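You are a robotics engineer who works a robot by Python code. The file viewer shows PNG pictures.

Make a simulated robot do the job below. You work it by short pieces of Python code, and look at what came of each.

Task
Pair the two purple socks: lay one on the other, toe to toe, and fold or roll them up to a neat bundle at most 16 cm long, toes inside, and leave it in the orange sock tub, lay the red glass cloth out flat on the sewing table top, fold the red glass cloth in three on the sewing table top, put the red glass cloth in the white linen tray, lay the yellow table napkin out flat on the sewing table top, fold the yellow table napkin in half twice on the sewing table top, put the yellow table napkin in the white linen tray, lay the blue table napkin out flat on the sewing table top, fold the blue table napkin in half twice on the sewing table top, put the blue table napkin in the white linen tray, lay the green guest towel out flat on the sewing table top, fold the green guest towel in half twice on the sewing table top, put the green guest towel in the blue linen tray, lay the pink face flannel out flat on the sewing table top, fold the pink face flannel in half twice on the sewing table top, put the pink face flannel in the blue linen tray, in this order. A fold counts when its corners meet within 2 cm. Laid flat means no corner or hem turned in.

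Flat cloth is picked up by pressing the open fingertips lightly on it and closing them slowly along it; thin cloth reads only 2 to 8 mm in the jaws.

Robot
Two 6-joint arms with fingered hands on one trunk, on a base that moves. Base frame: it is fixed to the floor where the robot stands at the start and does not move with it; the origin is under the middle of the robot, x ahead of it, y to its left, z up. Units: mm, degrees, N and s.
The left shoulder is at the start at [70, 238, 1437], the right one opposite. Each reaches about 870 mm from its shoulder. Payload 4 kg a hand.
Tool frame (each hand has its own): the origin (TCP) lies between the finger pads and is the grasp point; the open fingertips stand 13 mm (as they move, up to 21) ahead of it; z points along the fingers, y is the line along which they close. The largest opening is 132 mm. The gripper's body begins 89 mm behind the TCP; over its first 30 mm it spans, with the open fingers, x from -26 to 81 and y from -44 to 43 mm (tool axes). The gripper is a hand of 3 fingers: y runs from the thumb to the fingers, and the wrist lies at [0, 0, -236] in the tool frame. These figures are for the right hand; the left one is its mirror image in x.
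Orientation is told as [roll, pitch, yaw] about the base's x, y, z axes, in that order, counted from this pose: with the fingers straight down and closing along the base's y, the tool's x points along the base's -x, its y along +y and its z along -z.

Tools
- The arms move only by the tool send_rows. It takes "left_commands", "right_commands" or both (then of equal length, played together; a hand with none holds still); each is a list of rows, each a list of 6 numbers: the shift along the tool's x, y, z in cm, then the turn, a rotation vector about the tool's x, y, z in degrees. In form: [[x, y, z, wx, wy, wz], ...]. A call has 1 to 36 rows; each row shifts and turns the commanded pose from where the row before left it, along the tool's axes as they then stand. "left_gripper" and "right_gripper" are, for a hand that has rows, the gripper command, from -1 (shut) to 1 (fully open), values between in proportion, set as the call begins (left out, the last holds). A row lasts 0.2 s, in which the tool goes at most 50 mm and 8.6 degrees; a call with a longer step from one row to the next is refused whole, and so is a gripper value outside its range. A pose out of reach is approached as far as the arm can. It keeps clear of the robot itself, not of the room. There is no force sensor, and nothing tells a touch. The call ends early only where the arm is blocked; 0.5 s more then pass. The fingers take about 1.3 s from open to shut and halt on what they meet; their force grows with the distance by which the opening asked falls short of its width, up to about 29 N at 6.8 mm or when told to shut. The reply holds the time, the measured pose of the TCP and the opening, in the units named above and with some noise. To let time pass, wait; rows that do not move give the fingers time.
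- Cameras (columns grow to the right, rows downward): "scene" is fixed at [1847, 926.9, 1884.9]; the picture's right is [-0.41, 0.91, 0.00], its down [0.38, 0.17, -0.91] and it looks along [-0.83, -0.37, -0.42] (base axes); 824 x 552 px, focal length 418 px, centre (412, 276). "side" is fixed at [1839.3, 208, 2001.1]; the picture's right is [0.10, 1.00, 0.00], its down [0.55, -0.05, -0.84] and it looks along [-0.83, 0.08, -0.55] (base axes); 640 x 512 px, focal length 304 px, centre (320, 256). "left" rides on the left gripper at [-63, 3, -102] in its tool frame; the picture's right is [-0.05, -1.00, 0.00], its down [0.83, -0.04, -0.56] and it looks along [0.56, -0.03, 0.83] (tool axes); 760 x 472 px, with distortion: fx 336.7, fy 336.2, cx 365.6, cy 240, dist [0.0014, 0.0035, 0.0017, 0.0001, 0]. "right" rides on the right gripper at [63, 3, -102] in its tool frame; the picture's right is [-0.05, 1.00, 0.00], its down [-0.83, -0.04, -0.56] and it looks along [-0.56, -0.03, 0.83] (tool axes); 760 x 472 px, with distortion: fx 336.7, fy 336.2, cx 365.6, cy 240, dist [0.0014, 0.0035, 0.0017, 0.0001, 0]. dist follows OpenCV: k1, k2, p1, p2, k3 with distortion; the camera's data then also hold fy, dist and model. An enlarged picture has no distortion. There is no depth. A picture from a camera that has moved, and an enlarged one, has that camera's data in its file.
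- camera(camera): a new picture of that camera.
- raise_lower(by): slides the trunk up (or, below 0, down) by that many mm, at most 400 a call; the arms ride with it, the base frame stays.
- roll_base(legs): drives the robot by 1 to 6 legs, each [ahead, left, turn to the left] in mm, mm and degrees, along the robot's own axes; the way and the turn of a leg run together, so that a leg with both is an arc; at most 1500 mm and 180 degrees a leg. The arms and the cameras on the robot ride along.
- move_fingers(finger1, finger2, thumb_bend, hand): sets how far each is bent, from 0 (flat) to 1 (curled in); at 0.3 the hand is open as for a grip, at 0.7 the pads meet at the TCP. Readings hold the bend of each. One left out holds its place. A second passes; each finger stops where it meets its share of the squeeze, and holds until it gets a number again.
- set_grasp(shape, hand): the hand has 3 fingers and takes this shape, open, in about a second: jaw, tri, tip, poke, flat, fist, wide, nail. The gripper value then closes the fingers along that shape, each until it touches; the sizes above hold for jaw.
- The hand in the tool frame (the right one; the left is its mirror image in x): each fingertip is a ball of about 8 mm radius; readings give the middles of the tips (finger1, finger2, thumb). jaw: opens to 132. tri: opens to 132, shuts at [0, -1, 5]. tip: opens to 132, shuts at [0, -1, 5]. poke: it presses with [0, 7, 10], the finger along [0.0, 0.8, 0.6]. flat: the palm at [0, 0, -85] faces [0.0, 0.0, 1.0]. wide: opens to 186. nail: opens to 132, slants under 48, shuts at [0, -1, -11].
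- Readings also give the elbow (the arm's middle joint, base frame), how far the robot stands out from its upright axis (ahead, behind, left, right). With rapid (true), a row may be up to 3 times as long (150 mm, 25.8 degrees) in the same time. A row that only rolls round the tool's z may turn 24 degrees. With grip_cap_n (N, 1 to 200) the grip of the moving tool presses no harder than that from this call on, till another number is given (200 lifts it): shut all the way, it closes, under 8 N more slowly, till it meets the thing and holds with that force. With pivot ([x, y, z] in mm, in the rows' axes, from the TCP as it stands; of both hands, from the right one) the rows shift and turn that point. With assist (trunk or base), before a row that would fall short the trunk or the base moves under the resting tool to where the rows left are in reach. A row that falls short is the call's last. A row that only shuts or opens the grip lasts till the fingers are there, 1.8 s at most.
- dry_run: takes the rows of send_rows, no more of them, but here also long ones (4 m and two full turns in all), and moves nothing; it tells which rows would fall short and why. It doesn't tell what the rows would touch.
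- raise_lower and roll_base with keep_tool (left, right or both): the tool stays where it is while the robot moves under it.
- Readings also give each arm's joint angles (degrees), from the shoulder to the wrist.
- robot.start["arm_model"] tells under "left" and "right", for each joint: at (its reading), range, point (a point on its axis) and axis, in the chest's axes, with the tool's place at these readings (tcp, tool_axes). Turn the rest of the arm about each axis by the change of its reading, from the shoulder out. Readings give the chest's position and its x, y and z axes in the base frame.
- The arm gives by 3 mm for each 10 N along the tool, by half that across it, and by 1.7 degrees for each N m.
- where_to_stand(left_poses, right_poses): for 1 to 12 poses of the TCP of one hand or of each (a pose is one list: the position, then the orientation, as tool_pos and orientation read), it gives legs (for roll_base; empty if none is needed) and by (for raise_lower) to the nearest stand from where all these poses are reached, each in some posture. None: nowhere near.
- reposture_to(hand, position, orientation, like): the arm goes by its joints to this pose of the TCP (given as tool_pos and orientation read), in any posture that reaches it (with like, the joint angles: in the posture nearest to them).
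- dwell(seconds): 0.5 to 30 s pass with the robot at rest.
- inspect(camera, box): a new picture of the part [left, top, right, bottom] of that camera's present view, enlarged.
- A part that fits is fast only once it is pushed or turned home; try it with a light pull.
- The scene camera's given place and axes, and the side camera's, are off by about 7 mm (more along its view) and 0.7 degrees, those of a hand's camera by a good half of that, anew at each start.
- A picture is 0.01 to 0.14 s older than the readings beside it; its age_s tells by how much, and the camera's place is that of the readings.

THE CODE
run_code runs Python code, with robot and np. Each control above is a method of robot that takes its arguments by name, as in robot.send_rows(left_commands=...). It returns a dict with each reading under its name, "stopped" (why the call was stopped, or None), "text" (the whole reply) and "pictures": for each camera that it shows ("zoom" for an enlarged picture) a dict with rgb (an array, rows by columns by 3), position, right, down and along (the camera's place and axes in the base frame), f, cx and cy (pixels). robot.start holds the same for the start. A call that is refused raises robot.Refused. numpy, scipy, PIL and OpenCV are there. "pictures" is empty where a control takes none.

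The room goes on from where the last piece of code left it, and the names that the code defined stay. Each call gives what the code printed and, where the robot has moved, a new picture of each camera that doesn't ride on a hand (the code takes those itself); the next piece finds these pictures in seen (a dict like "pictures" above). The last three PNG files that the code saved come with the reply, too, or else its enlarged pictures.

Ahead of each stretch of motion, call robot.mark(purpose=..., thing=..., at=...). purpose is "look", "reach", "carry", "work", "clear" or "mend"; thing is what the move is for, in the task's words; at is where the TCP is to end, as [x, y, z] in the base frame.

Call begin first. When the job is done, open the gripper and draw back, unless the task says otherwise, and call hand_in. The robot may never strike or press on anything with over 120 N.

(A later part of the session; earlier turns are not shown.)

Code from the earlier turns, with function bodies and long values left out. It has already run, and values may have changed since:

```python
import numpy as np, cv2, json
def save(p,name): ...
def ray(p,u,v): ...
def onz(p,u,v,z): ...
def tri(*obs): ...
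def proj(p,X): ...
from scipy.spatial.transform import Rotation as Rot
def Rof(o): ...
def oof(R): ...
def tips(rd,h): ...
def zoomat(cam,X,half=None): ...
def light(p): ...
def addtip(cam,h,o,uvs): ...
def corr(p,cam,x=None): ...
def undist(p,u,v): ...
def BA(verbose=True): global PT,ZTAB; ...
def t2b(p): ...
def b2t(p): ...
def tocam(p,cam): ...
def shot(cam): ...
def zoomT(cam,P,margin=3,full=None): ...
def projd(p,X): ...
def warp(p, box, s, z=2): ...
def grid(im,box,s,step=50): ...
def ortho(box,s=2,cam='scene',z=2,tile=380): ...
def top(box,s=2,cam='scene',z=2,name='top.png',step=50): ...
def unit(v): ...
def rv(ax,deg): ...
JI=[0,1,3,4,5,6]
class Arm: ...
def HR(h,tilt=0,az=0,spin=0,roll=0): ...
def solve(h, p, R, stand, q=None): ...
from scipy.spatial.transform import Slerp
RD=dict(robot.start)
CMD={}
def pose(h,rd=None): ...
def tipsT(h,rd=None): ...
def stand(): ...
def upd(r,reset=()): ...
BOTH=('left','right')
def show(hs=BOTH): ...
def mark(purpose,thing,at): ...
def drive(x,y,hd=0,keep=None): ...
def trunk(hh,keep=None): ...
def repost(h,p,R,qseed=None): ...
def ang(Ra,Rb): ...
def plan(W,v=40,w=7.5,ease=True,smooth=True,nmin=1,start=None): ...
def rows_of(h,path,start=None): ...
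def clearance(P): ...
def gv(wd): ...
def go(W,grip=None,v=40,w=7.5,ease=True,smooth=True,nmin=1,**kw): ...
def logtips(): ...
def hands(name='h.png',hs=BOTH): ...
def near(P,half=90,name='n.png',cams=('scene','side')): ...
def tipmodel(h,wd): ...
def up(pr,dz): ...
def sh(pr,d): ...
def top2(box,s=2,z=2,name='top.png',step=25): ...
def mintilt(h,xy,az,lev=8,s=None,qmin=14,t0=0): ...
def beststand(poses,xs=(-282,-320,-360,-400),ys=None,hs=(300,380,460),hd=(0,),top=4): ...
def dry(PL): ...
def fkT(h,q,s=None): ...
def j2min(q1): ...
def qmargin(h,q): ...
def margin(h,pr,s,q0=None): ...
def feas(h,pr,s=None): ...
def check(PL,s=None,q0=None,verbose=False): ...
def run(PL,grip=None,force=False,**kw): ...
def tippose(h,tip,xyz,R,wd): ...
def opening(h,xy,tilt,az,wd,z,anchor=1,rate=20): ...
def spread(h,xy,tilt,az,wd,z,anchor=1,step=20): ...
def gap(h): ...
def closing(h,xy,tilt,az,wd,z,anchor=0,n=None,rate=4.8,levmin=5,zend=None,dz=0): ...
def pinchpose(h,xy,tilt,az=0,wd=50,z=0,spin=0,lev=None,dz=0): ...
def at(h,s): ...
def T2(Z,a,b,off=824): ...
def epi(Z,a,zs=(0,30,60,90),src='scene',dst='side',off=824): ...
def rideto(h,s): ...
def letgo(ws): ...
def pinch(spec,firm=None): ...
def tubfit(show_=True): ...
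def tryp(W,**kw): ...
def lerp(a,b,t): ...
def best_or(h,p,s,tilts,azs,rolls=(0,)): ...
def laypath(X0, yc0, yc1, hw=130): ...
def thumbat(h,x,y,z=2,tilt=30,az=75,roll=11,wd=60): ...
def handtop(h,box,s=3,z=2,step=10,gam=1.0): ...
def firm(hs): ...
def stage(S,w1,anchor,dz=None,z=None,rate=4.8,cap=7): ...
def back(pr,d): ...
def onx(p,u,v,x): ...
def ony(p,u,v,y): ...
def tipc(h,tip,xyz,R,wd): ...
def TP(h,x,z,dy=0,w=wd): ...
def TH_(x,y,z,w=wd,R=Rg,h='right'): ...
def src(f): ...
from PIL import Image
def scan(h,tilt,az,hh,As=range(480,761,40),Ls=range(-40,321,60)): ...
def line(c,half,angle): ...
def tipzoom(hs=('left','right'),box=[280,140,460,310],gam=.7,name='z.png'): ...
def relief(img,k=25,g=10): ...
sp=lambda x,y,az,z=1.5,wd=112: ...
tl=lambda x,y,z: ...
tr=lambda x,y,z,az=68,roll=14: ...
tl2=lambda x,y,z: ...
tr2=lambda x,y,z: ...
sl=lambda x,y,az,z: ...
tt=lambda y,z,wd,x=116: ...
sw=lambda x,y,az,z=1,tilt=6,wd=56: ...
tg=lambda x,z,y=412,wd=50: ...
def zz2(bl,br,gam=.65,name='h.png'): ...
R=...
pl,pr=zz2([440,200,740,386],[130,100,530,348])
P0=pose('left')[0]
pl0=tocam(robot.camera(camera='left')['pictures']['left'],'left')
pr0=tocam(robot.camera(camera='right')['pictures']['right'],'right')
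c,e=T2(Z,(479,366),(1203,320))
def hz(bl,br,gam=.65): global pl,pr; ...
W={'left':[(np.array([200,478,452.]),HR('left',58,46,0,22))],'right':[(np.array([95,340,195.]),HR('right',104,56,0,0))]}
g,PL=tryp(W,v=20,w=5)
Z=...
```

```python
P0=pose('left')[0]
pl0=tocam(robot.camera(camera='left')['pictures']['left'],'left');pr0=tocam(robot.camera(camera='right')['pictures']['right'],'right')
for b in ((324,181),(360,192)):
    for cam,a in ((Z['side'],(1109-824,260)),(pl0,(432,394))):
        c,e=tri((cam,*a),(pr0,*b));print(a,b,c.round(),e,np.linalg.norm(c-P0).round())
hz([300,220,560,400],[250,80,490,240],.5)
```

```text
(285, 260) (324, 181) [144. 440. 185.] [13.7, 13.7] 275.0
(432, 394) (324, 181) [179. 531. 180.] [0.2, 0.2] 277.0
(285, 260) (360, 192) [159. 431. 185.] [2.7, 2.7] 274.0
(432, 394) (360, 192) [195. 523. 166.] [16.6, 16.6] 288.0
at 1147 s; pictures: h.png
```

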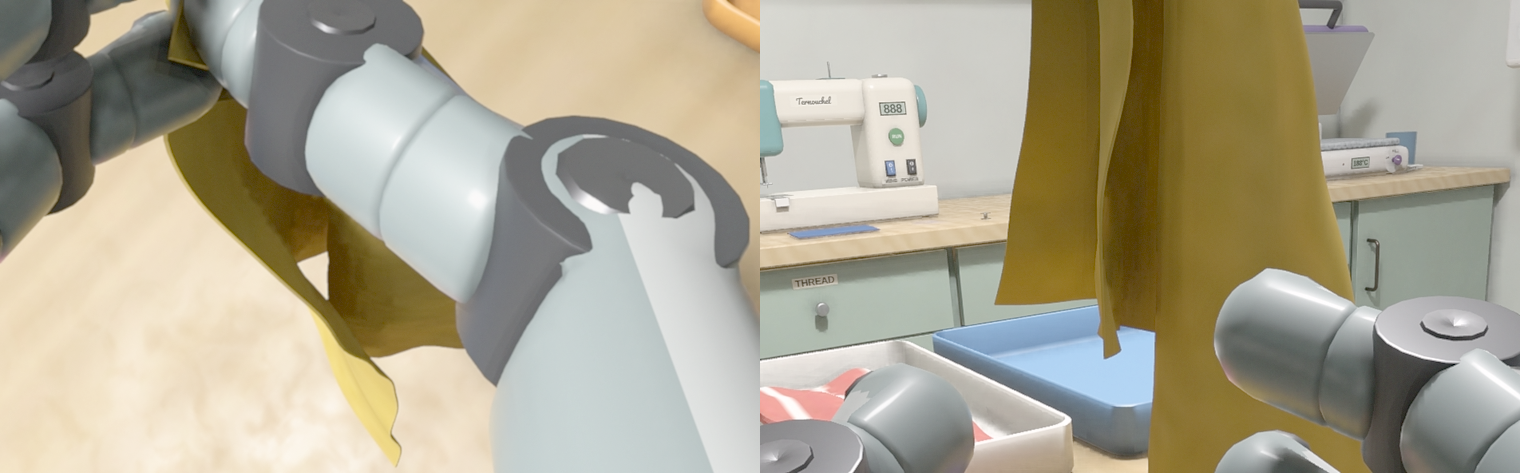

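```python
import time
show(BOTH)
print(stand())
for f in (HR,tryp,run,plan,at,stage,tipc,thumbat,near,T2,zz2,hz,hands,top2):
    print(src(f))
```

```text
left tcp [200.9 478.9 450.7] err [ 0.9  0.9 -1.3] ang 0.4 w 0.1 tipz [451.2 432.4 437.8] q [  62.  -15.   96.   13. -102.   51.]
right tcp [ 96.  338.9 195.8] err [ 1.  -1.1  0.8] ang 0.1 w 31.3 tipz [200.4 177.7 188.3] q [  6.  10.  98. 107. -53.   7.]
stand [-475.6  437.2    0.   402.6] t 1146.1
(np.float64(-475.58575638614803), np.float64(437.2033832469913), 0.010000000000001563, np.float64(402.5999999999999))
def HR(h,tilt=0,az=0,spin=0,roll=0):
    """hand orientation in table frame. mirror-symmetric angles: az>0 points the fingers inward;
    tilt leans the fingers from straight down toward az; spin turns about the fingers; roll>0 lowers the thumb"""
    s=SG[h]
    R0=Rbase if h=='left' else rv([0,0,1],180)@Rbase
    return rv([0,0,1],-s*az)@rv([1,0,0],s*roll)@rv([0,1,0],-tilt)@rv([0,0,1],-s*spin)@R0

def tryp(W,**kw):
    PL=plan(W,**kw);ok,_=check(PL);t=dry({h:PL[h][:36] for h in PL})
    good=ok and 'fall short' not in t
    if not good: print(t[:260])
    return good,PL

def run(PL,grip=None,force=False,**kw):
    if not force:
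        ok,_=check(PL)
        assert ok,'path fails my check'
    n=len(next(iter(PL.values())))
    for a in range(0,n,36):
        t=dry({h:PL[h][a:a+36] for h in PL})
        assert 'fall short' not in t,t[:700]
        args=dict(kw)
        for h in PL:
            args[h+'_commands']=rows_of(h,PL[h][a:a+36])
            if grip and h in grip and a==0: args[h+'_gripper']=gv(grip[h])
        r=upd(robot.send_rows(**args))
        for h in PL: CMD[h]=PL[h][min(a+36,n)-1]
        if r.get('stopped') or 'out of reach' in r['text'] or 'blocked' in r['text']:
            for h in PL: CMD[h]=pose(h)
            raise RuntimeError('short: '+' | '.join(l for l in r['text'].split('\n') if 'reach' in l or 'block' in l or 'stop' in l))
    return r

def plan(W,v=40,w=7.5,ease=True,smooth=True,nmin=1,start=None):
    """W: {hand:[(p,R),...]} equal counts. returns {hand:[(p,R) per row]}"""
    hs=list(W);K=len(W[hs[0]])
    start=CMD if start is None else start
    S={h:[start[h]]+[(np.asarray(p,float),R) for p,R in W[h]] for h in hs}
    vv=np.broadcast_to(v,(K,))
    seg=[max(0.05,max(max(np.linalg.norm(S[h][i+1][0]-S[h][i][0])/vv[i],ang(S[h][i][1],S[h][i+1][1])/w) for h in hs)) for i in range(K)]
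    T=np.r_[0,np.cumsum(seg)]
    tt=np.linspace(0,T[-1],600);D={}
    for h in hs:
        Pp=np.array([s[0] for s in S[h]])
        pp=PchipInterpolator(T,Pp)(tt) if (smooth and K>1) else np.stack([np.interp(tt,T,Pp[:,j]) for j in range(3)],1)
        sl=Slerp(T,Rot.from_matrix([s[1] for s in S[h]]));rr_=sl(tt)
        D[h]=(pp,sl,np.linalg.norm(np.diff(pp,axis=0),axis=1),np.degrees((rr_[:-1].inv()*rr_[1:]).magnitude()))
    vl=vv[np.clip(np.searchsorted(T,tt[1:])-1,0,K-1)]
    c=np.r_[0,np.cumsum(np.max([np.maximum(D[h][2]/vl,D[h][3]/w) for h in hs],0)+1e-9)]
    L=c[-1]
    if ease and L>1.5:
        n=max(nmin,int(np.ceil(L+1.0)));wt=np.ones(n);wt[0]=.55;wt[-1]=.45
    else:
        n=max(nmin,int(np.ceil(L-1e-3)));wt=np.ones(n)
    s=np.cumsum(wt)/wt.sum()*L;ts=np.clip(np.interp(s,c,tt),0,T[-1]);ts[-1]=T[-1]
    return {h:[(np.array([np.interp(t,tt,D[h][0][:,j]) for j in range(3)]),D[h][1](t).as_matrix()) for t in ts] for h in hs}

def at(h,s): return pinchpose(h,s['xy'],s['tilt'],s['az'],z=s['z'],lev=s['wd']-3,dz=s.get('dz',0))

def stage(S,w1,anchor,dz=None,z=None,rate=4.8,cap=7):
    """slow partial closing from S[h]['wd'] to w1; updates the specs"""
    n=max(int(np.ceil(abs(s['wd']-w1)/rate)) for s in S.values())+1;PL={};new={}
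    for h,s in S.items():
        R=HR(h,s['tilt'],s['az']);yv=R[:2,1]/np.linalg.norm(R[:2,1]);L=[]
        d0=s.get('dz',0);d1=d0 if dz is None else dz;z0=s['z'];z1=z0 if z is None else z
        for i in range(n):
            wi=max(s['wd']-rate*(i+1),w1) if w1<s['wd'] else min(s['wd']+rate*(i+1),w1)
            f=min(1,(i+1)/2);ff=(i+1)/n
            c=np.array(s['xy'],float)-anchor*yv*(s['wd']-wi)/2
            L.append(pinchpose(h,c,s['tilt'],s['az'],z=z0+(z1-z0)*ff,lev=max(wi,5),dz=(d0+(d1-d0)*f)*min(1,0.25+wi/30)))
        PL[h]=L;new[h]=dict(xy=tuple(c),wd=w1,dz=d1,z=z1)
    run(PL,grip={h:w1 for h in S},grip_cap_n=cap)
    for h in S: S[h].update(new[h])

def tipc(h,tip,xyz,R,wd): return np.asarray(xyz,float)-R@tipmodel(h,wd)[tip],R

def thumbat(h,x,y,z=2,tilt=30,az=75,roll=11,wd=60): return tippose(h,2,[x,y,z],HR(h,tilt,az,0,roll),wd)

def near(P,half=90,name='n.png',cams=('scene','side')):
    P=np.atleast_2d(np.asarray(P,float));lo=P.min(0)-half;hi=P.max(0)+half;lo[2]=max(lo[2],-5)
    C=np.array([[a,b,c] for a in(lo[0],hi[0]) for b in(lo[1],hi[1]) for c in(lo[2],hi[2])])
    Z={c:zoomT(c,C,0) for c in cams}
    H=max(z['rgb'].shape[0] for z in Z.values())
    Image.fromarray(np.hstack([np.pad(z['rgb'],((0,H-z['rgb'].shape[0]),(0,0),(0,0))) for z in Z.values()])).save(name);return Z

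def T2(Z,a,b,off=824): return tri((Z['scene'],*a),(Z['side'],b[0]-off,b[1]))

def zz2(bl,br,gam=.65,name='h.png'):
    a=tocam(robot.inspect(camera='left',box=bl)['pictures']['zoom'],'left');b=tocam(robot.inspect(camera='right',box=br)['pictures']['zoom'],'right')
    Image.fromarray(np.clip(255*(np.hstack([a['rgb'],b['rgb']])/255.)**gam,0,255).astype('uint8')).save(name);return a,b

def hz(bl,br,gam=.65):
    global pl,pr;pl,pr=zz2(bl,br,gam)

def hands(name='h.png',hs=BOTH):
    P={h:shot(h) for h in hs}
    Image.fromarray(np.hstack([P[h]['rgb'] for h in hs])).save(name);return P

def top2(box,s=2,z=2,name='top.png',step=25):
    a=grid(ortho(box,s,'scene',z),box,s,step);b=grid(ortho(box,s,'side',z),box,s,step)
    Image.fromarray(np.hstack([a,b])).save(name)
at 1147 s; pictures: none, as the robot has not moved
```

```python
Z=near([(159,431,185),(200,478,452),(180,500,50)],110)
P=hands('h.png')
for h in BOTH: print(h,tipsT(h).round(0))
```

```text
left [[208. 471. 459.]
 [206. 487. 440.]
 [201. 472. 446.]]
right [[116. 327. 208.]
 [120. 333. 186.]
 [ 78. 357. 196.]]
at 1147 s; pictures: n.png, h.png
```

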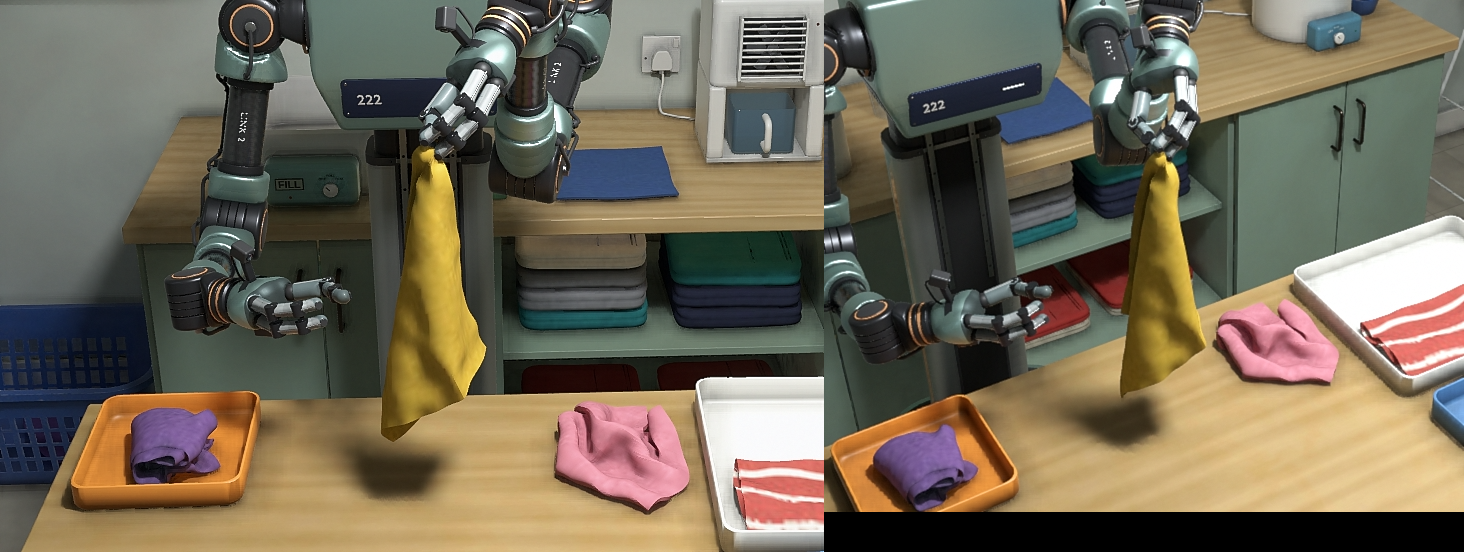

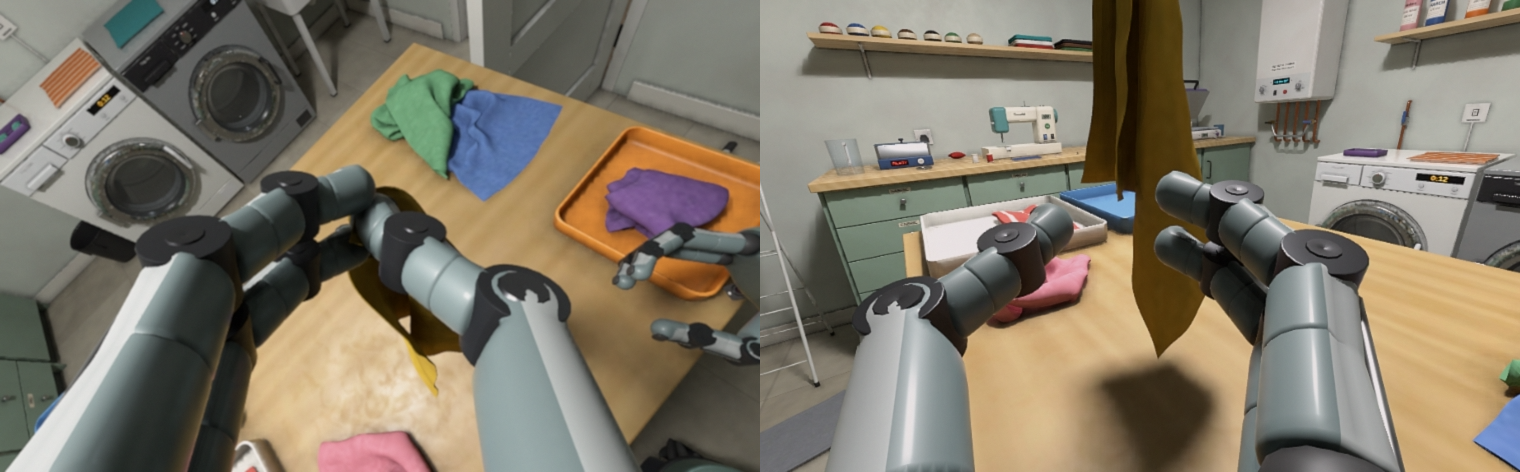

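```python
pr=tocam(robot.inspect(camera='right',box=[290,110,470,290])['pictures']['zoom'],'right')
A=np.array([159,431,185.])
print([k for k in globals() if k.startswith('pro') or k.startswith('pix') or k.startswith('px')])
im=np.clip(255*(pr['rgb']/255.)**.55,0,255).astype('uint8');Image.fromarray(im).save('h.png');print(im.shape)
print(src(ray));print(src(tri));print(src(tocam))
Z=near([A],45)
```

```text
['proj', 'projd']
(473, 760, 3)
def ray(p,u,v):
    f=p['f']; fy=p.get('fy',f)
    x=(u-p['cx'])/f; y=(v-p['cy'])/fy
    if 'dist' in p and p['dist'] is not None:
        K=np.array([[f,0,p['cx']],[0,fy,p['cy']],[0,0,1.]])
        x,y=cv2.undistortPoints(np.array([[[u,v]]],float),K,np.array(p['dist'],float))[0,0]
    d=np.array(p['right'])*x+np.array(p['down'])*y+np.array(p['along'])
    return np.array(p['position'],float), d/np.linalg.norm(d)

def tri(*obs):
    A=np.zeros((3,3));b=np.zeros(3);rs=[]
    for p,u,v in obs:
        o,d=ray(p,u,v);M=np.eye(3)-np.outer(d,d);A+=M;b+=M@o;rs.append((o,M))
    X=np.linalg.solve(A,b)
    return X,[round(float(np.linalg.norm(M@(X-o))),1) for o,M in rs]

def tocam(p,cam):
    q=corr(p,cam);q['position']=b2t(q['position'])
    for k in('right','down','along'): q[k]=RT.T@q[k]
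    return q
at 1147 s; pictures: h.png, n.png
```

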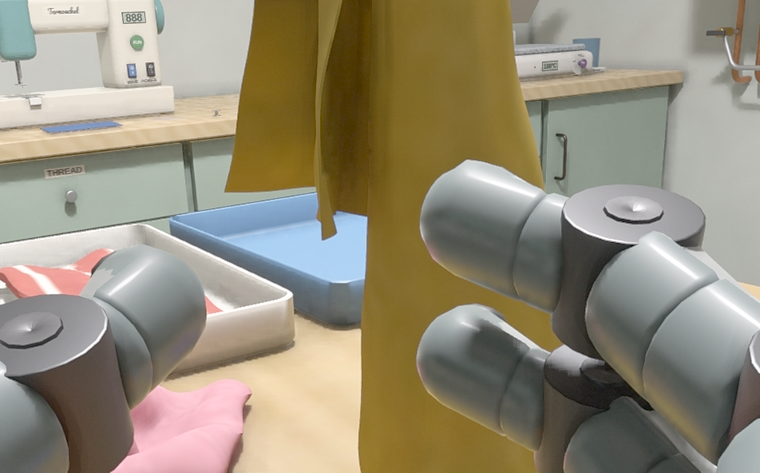

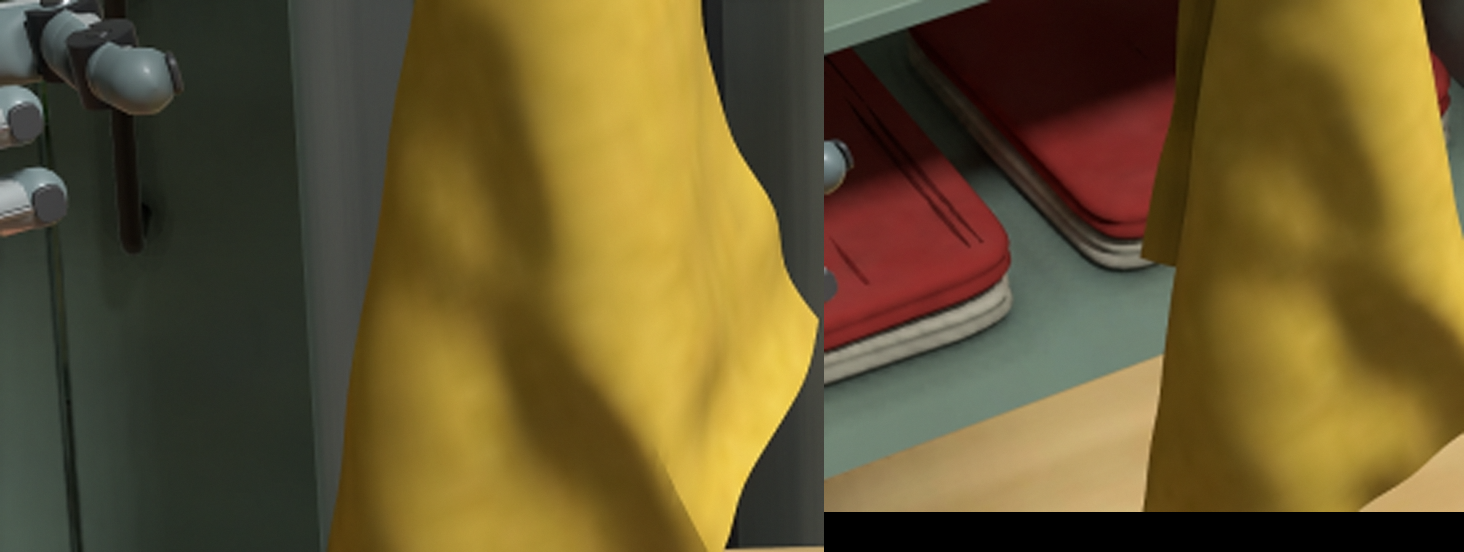

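```python
A,e=tri((pr,323,238),(Z['side'],1143-824,258));print(A.round(1),e)
def hl(p,u,v,z):
    o,d=ray(p,u,v);return o,d
for nm,p,u,v in(('pr edge',pr,368,238),('pr right',pr,548,238),('prA',pr,323,238),('scene',Z['scene'],372,275),('side',Z['side'],1176-824,262)):
    o,d=ray(p,u,v);t=(A-o)@d;q=o+t*d;print(nm,q.round(1),(d[:2]/np.linalg.norm(d[:2])).round(2),d.round(2))
Pl=P['left']
pl=tocam(robot.inspect(camera='left',box=[330,230,510,410])['pictures']['zoom'],'left')
im=np.clip(255*(pl['rgb']/255.)**.55,0,255).astype('uint8');Image.fromarray(im).save('h.png');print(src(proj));print(proj(pl,A))
```

```text
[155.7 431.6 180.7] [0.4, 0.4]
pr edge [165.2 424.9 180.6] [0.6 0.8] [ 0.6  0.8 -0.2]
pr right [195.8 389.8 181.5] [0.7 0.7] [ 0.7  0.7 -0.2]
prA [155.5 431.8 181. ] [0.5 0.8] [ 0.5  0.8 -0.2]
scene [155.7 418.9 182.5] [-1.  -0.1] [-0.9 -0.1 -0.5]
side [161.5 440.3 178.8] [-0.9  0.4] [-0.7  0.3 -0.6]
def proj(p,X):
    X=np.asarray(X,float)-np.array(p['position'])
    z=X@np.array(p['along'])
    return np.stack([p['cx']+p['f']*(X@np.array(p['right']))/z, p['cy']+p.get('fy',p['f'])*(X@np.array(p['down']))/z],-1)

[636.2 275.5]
at 1147 s; pictures: h.png
```

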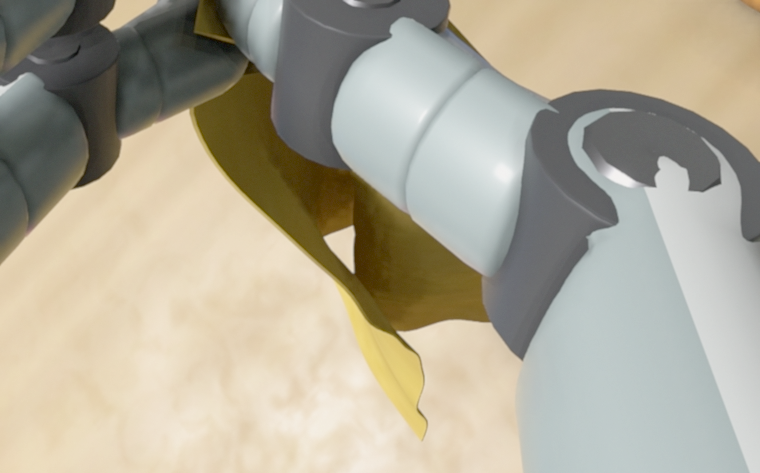

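```python
Rg=HR('right',104,56,0,0)
zd=Rg[:,2];yd=Rg[:,1];print(zd.round(2),yd.round(2))
G=A+11*np.array([.58,.81,0])+[0,0,12]-4.5*zd
Gopen=G-7*yd
mark('reach','yellow table napkin',Gopen)
g,PL=tryp({'right':[(Gopen-26*zd,Rg)]},v=25)
if g: run(PL,grip={'right':27})
show(['right']);print(tipsT('right').round(0))
pr=tocam(robot.inspect(camera='right',box=[280,130,460,310])['pictures']['zoom'],'right')
im=np.clip(255*(pr['rgb']/255.)**.55,0,255).astype('uint8');Image.fromarray(im).save('h.png');print(proj(pr,A))
Z=near([A],45)
```

```text
[0.5 0.8 0.2] [ 0.8 -0.6 -0. ]
right tcp [140.9 418.7 185.5] err [ 1.2 -1.2  0.2] ang 0.2 w 26.9 tipz [190.9 167.  179. ] q [ 13.  -5.  87.  95. -55.   3.]
stand [-475.4  437.7    0.   402.6] t 1148.9
[[161. 409. 199.]
 [164. 413. 175.]
 [124. 434. 187.]]
[388.4 249.5]
at 1149 s; pictures: scene, side, h.png, n.png
```

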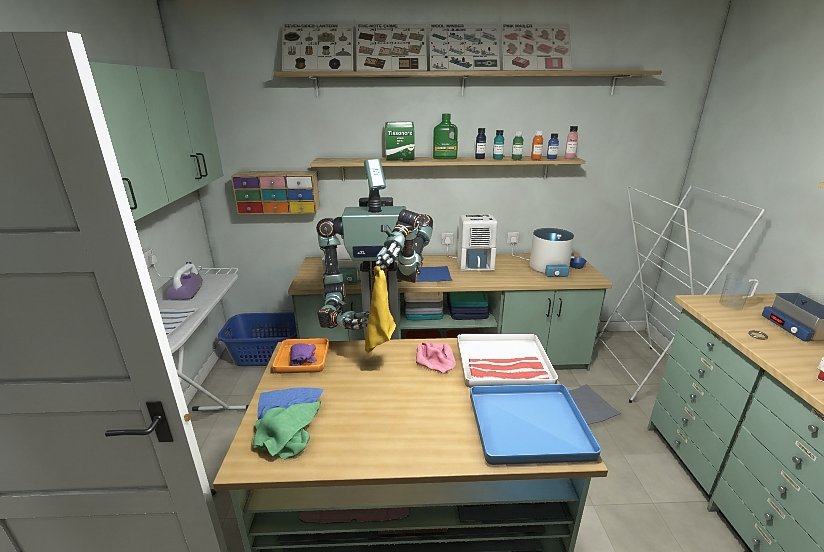

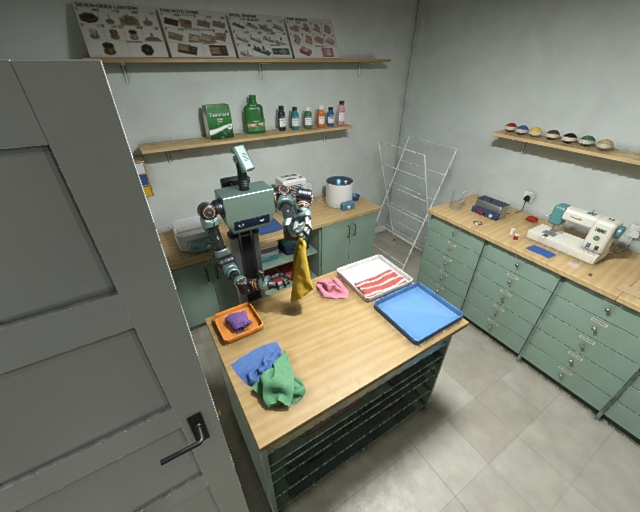

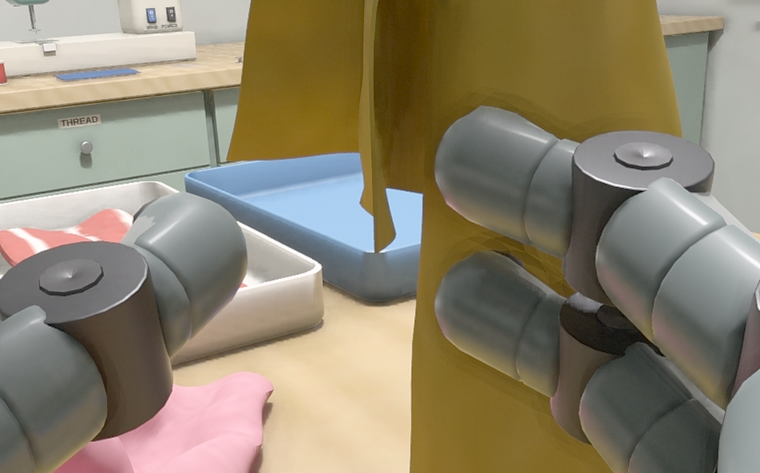

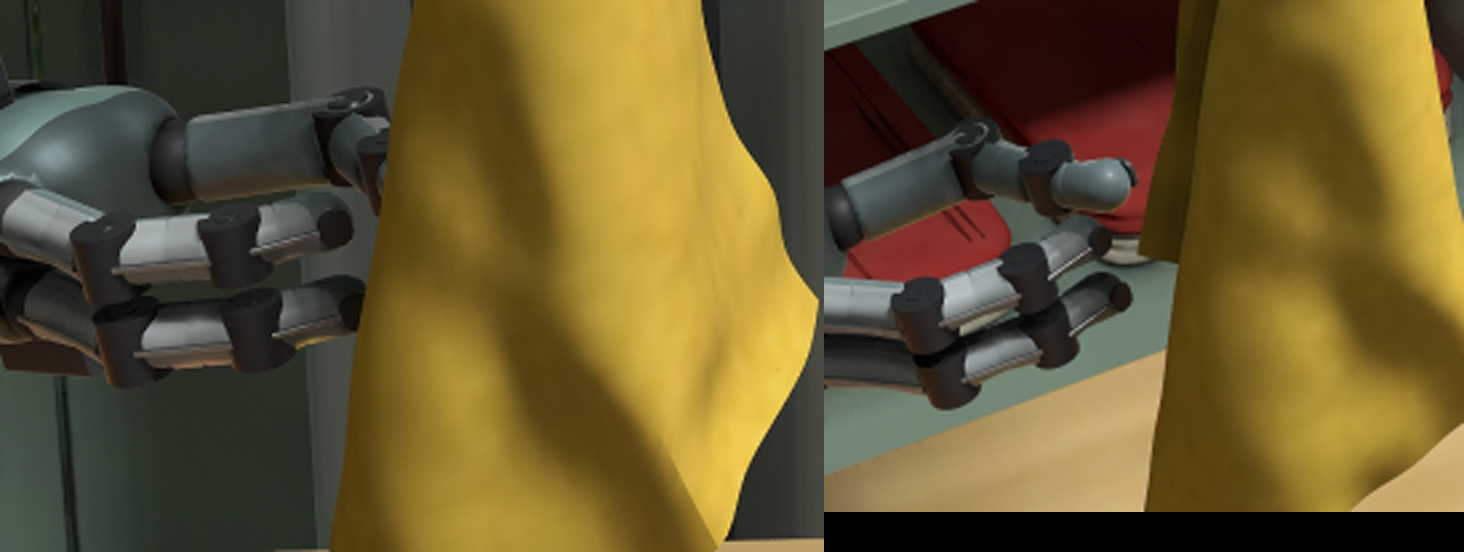

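```python
G2=Gopen-1.5*yd-1*zd
g,PL=tryp({'right':[(G2,Rg)]},v=10)
if g: run(PL)
pr0=tocam(robot.inspect(camera='right',box=[280,130,460,310])['pictures']['zoom'],'right')
im=np.clip(255*(pr0['rgb']/255.)**.55,0,255).astype('uint8');Image.fromarray(im).save('h.png')
Z=near([A],45);print(tipsT('right').round(0))
```

```text
[[172. 429. 206.]
 [176. 433. 182.]
 [136. 454. 194.]]
at 1151 s; pictures: scene, side, h.png, n.png
```

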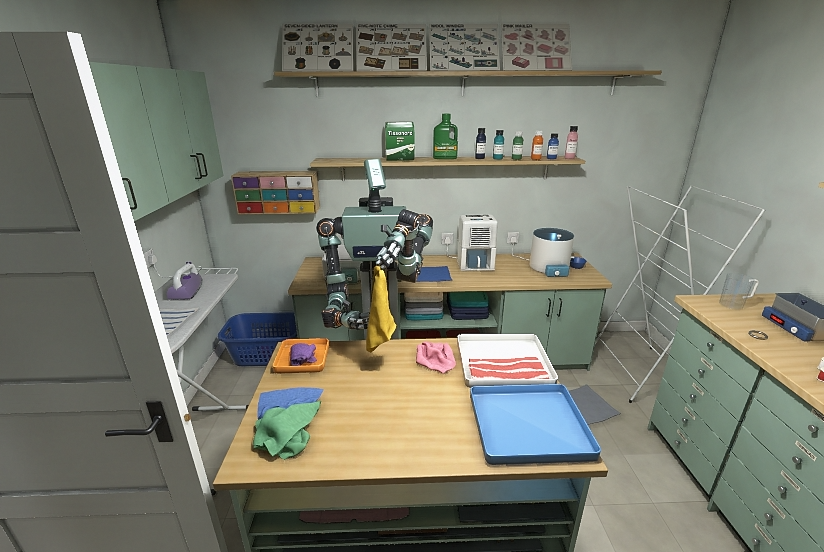

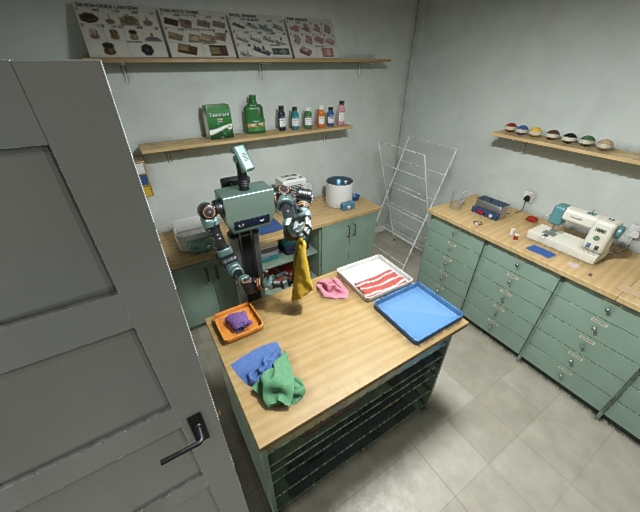

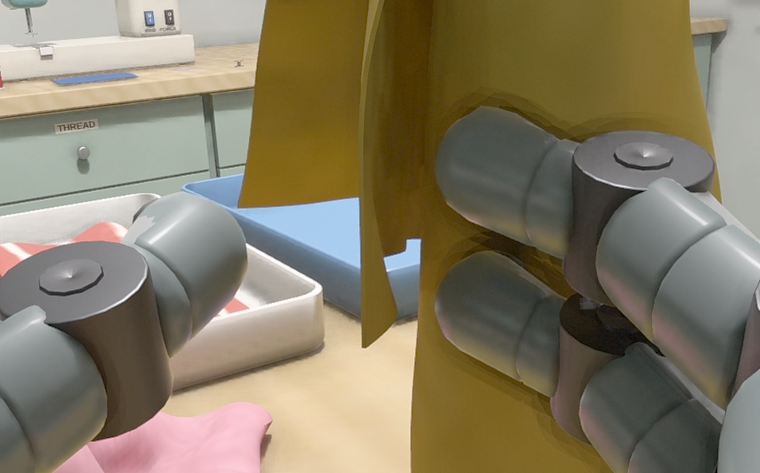

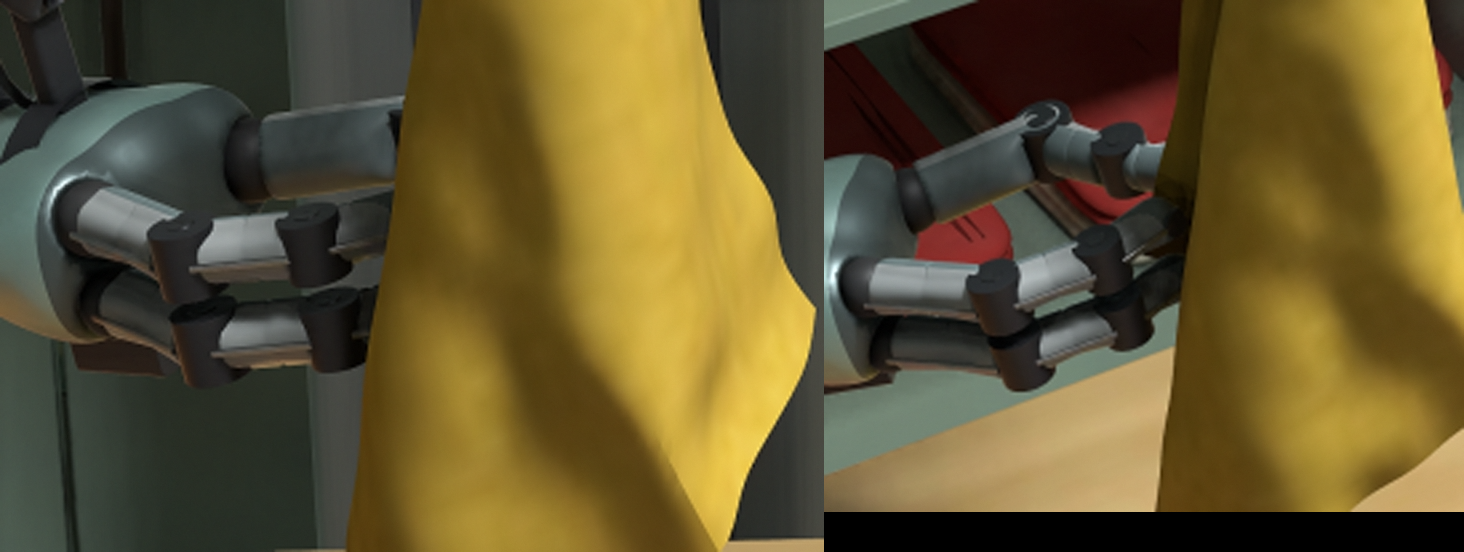

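```python
p,R=pose('right')
for z in(179,181,183):
    o,d=ray(pr0,363,348);q=o+d*(z-o[2])/d[2];print(z,q.round(1),(R.T@(q-p)).round(1))
print((R.T@(tipsT('right')-p).T).T.round(1))
```

```text
179 [153.6 438.9 179. ] [-13.    0.8  -2.2]
181 [151.2 435.  181. ] [-9.9  0.9 -6.2]
183 [148.8 431.1 183. ] [ -6.8   1.1 -10.1]
[[ 12.3  21.9   6.1]
 [-12.2  22.4   5.3]
 [  0.6 -22.2   3.8]]
at 1151 s; pictures: none, as the robot has not moved
```

```python
PL={'right':[(G2+yd*k*0.8+zd*min(k,2)*0.7,Rg) for k in range(1,7)]}
run(PL,grip={'right':0},grip_cap_n=20)
print(gap('right'))
pr=tocam(robot.inspect(camera='right',box=[280,130,460,310])['pictures']['zoom'],'right')
im=np.clip(255*(pr['rgb']/255.)**.55,0,255).astype('uint8');Image.fromarray(im).save('h.png');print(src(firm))
```

```text
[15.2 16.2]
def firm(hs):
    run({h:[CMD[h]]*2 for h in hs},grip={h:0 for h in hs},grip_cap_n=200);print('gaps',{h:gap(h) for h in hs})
at 1153 s; pictures: scene, side, h.png
```

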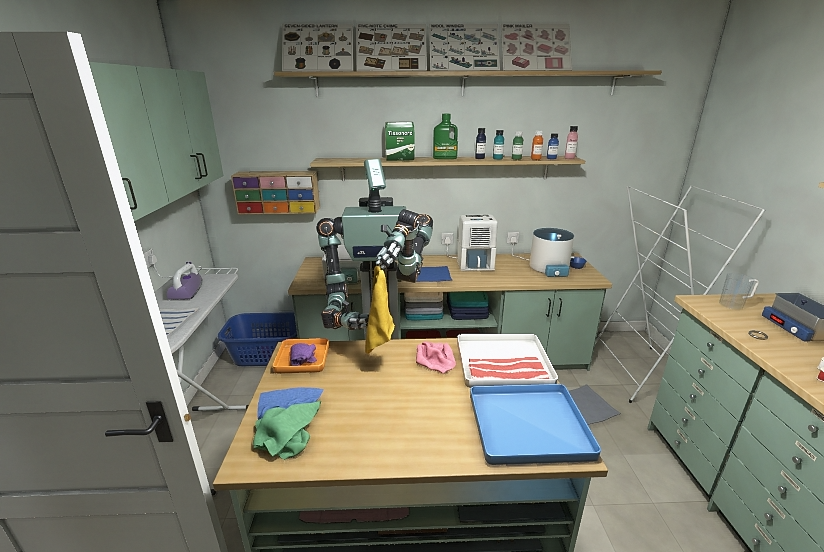

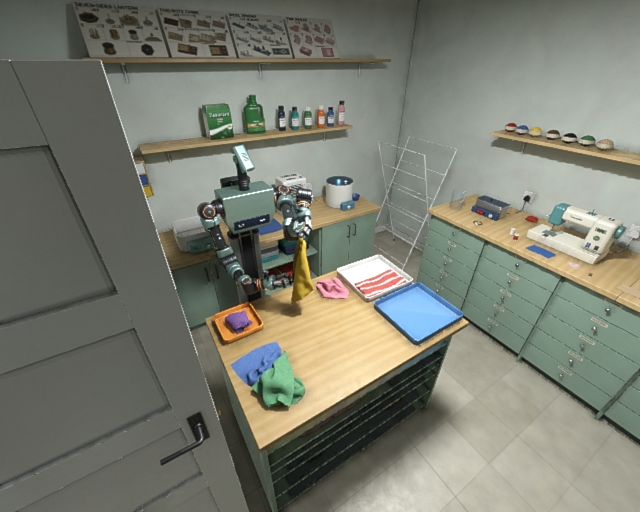

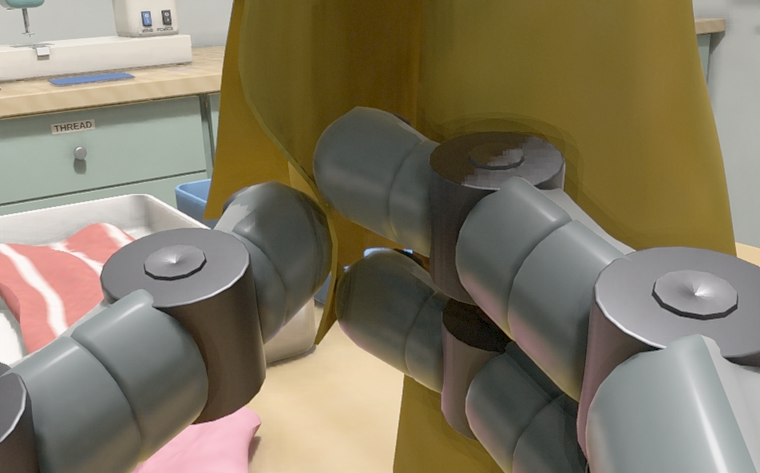

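```python
pL,RL=CMD['left'];pR,RR=CMD['right']
def slerp(Ra,Rb,f): return Slerp([0,1],Rot.from_matrix([Ra,Rb]))(f).as_matrix()
def spreadpath(c1,D1,RL1,RR1,n=6,rise=1.0,dip=0):
    pL,RL=CMD['left'];pR,RR=CMD['right']
    c0=(pL+pR)/2;d0=pL-pR;D0=np.linalg.norm(d0);u0=d0/D0;u1=np.array([0,1.,0]);om=np.arccos(u0@u1)
    W={'left':[],'right':[]}
    for f in np.linspace(0,1,n+1)[1:]:
        u=(np.sin((1-f)*om)*u0+np.sin(f*om)*u1)/np.sin(om);D=D0+(D1-D0)*min(1,2*f)-dip*np.sin(np.pi*f)
        c=c0+(np.array(c1)-c0)*f;c[2]=c0[2]+(c1[2]-c0[2])*min(1,f*(1+rise))
        W['left'].append((c+u*D/2,slerp(RL,RL1,f)));W['right'].append((c-u*D/2,slerp(RR,RR1,f)))
    return W
for tr in(30,40,50,58):
    print(tr,[round(margin('right',(np.array([x,437-130,z]),HR('right',tr,85,0,10)),stand(),None)[0],0) for x,z in((290,345),(200,250),(100,140),(200,60),(300,30))])
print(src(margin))
```

```text
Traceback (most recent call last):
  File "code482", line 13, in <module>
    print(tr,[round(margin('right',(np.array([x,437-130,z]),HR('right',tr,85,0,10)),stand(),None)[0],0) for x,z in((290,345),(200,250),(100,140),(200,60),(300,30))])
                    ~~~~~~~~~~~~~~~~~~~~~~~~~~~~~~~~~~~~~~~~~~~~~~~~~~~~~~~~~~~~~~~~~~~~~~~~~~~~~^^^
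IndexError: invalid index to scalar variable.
at 1153 s; pictures: none, as the robot has not moved
```

```python
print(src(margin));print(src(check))
for tr in(30,40,50,58):
    print(tr,[round(float(margin('right',(np.array([x,437-130,z]),HR('right',tr,85,0,10)))),0) for x,z in((290,345),(200,250),(100,140),(200,60),(300,30))])
```

```text
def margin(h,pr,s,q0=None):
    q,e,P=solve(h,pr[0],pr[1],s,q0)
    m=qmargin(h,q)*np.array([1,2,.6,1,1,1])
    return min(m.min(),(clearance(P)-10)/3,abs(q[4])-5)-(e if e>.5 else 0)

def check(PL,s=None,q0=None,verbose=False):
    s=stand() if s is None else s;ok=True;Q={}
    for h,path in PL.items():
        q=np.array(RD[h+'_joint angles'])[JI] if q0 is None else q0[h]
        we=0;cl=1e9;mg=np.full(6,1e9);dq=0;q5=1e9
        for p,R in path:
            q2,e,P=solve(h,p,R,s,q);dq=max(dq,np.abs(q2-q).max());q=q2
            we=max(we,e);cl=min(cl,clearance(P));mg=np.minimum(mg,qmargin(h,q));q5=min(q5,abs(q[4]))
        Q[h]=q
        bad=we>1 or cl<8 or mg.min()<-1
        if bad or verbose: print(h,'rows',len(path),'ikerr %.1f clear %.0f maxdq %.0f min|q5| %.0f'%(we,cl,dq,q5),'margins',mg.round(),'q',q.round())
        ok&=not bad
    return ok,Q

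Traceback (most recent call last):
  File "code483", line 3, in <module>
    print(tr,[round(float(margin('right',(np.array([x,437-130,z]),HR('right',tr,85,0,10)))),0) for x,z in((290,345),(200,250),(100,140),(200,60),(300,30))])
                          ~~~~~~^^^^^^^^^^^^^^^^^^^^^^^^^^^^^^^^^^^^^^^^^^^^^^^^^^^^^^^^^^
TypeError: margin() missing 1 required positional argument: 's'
at 1153 s; pictures: none, as the robot has not moved
```

```python
qn=lambda h:np.array(RD[h+'_joint angles'])[JI]
for tr in(30,40,50,58):
    print(tr,[round(float(margin('right',(np.array([x,437-130,z]),HR('right',tr,85,0,10)),stand(),qn('right'))),0) for x,z in((290,345),(220,345),(200,250),(100,140),(200,60),(300,30))])
for tr in(58,70,80):
    print('L',tr,[round(float(margin('left',(np.array([x,437+130,z]),HR('left',tr,85,0,10)),stand(),qn('left'))),0) for x,z in((290,345),(220,345),(200,250),(100,140),(200,60),(300,30))])
```

```text
30 [-31.0, 2.0, 3.0, 0.0, 22.0, -38.0]
40 [-35.0, 5.0, 7.0, 7.0, 25.0, -57.0]
50 [-37.0, 9.0, 12.0, 15.0, 24.0, -72.0]
58 [-40.0, 12.0, 15.0, 19.0, 18.0, -87.0]
L 58 [-41.0, 12.0, 15.0, 19.0, 18.0, -89.0]
L 70 [-49.0, 16.0, 19.0, 24.0, -7.0, -113.0]
L 80 [-58.0, 19.0, 21.0, 25.0, -41.0, -135.0]
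at 1153 s; pictures: none, as the robot has not moved
```

```python
W=spreadpath((225,437,335),256,HR('left',64,80,0,10),HR('right',52,84,0,10),dip=6)
mark('work','yellow table napkin',W['right'][-1][0])
g,PL=tryp(W,v=28,w=6)
print(len(PL['left']),max(np.linalg.norm(a[0]-b[0]) for a,b in zip(PL['left'],PL['right'])))
if g: run(PL,grip={'left':0,'right':0},grip_cap_n=200)
show(BOTH);print(gap('left'),gap('right'))
Z=near([(225,300,335),(225,570,335),(225,437,40)],50)
P=hands('h.png')
```

```text
11 264.2653255173312
left tcp [223.5 565.3 333.5] err [-1.5  0.3 -1.5] ang 0.3 w 0.1 tipz [335.8 313.8 326.3] q [ 64.  11.  59.  70. -97.  22.]
right tcp [227.3 306.  334.7] err [ 2.3 -3.  -0.3] ang 0.3 w 0.3 tipz [332.9 314.6 324.9] q [  71.    8.   53.   58. -104.   19.]
stand [-474.1  436.8    0.   403.4] t 1156.5
[-11.   -2.1] [4.7 5.2]
at 1158 s; pictures: scene, side, n.png, h.png
```

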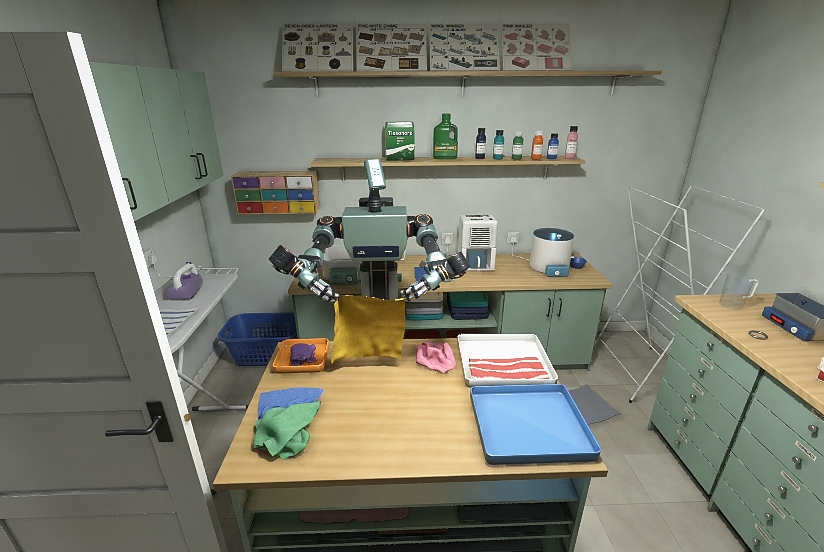

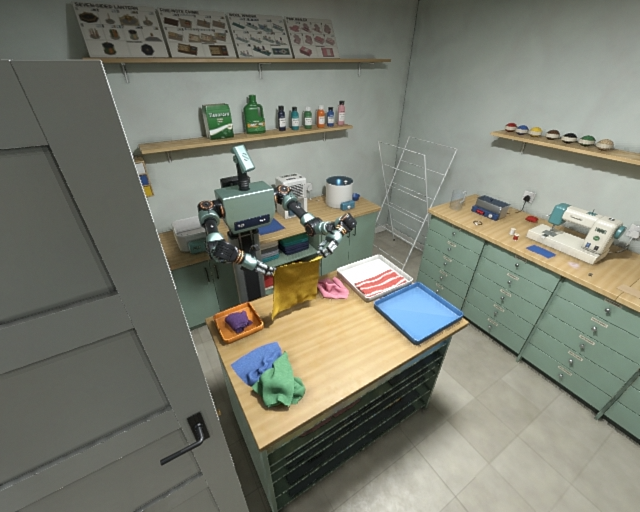

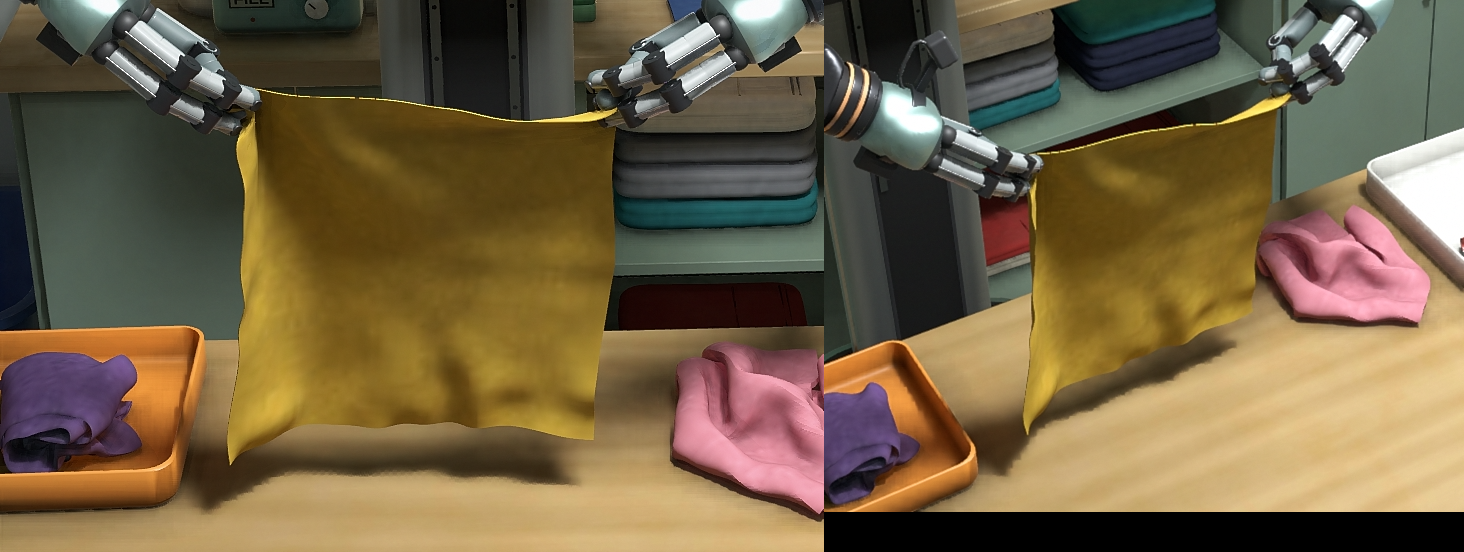

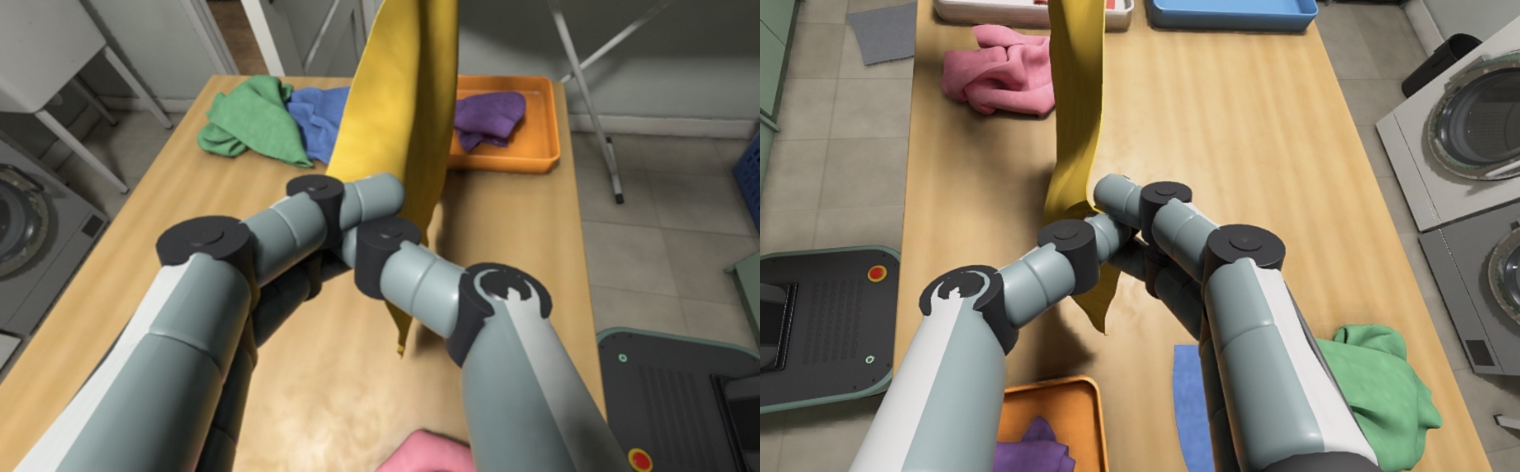

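```python
print(T2(Z,(231,464),(1027,434)),T2(Z,(594,438),(1252,312)))
print(tipsT('left').round(0),tipsT('right').round(0));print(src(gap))
Z1=near([pose('left')[0]],28,'n1.png');Z2=near([pose('right')[0]],28,'n2.png')
```

```text
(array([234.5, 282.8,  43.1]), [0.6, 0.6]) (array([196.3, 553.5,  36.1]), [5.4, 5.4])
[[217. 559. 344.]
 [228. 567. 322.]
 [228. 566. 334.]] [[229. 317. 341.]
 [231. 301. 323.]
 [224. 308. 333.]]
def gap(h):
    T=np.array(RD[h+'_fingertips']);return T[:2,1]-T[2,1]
at 1159 s; pictures: n1.png, n2.png
```

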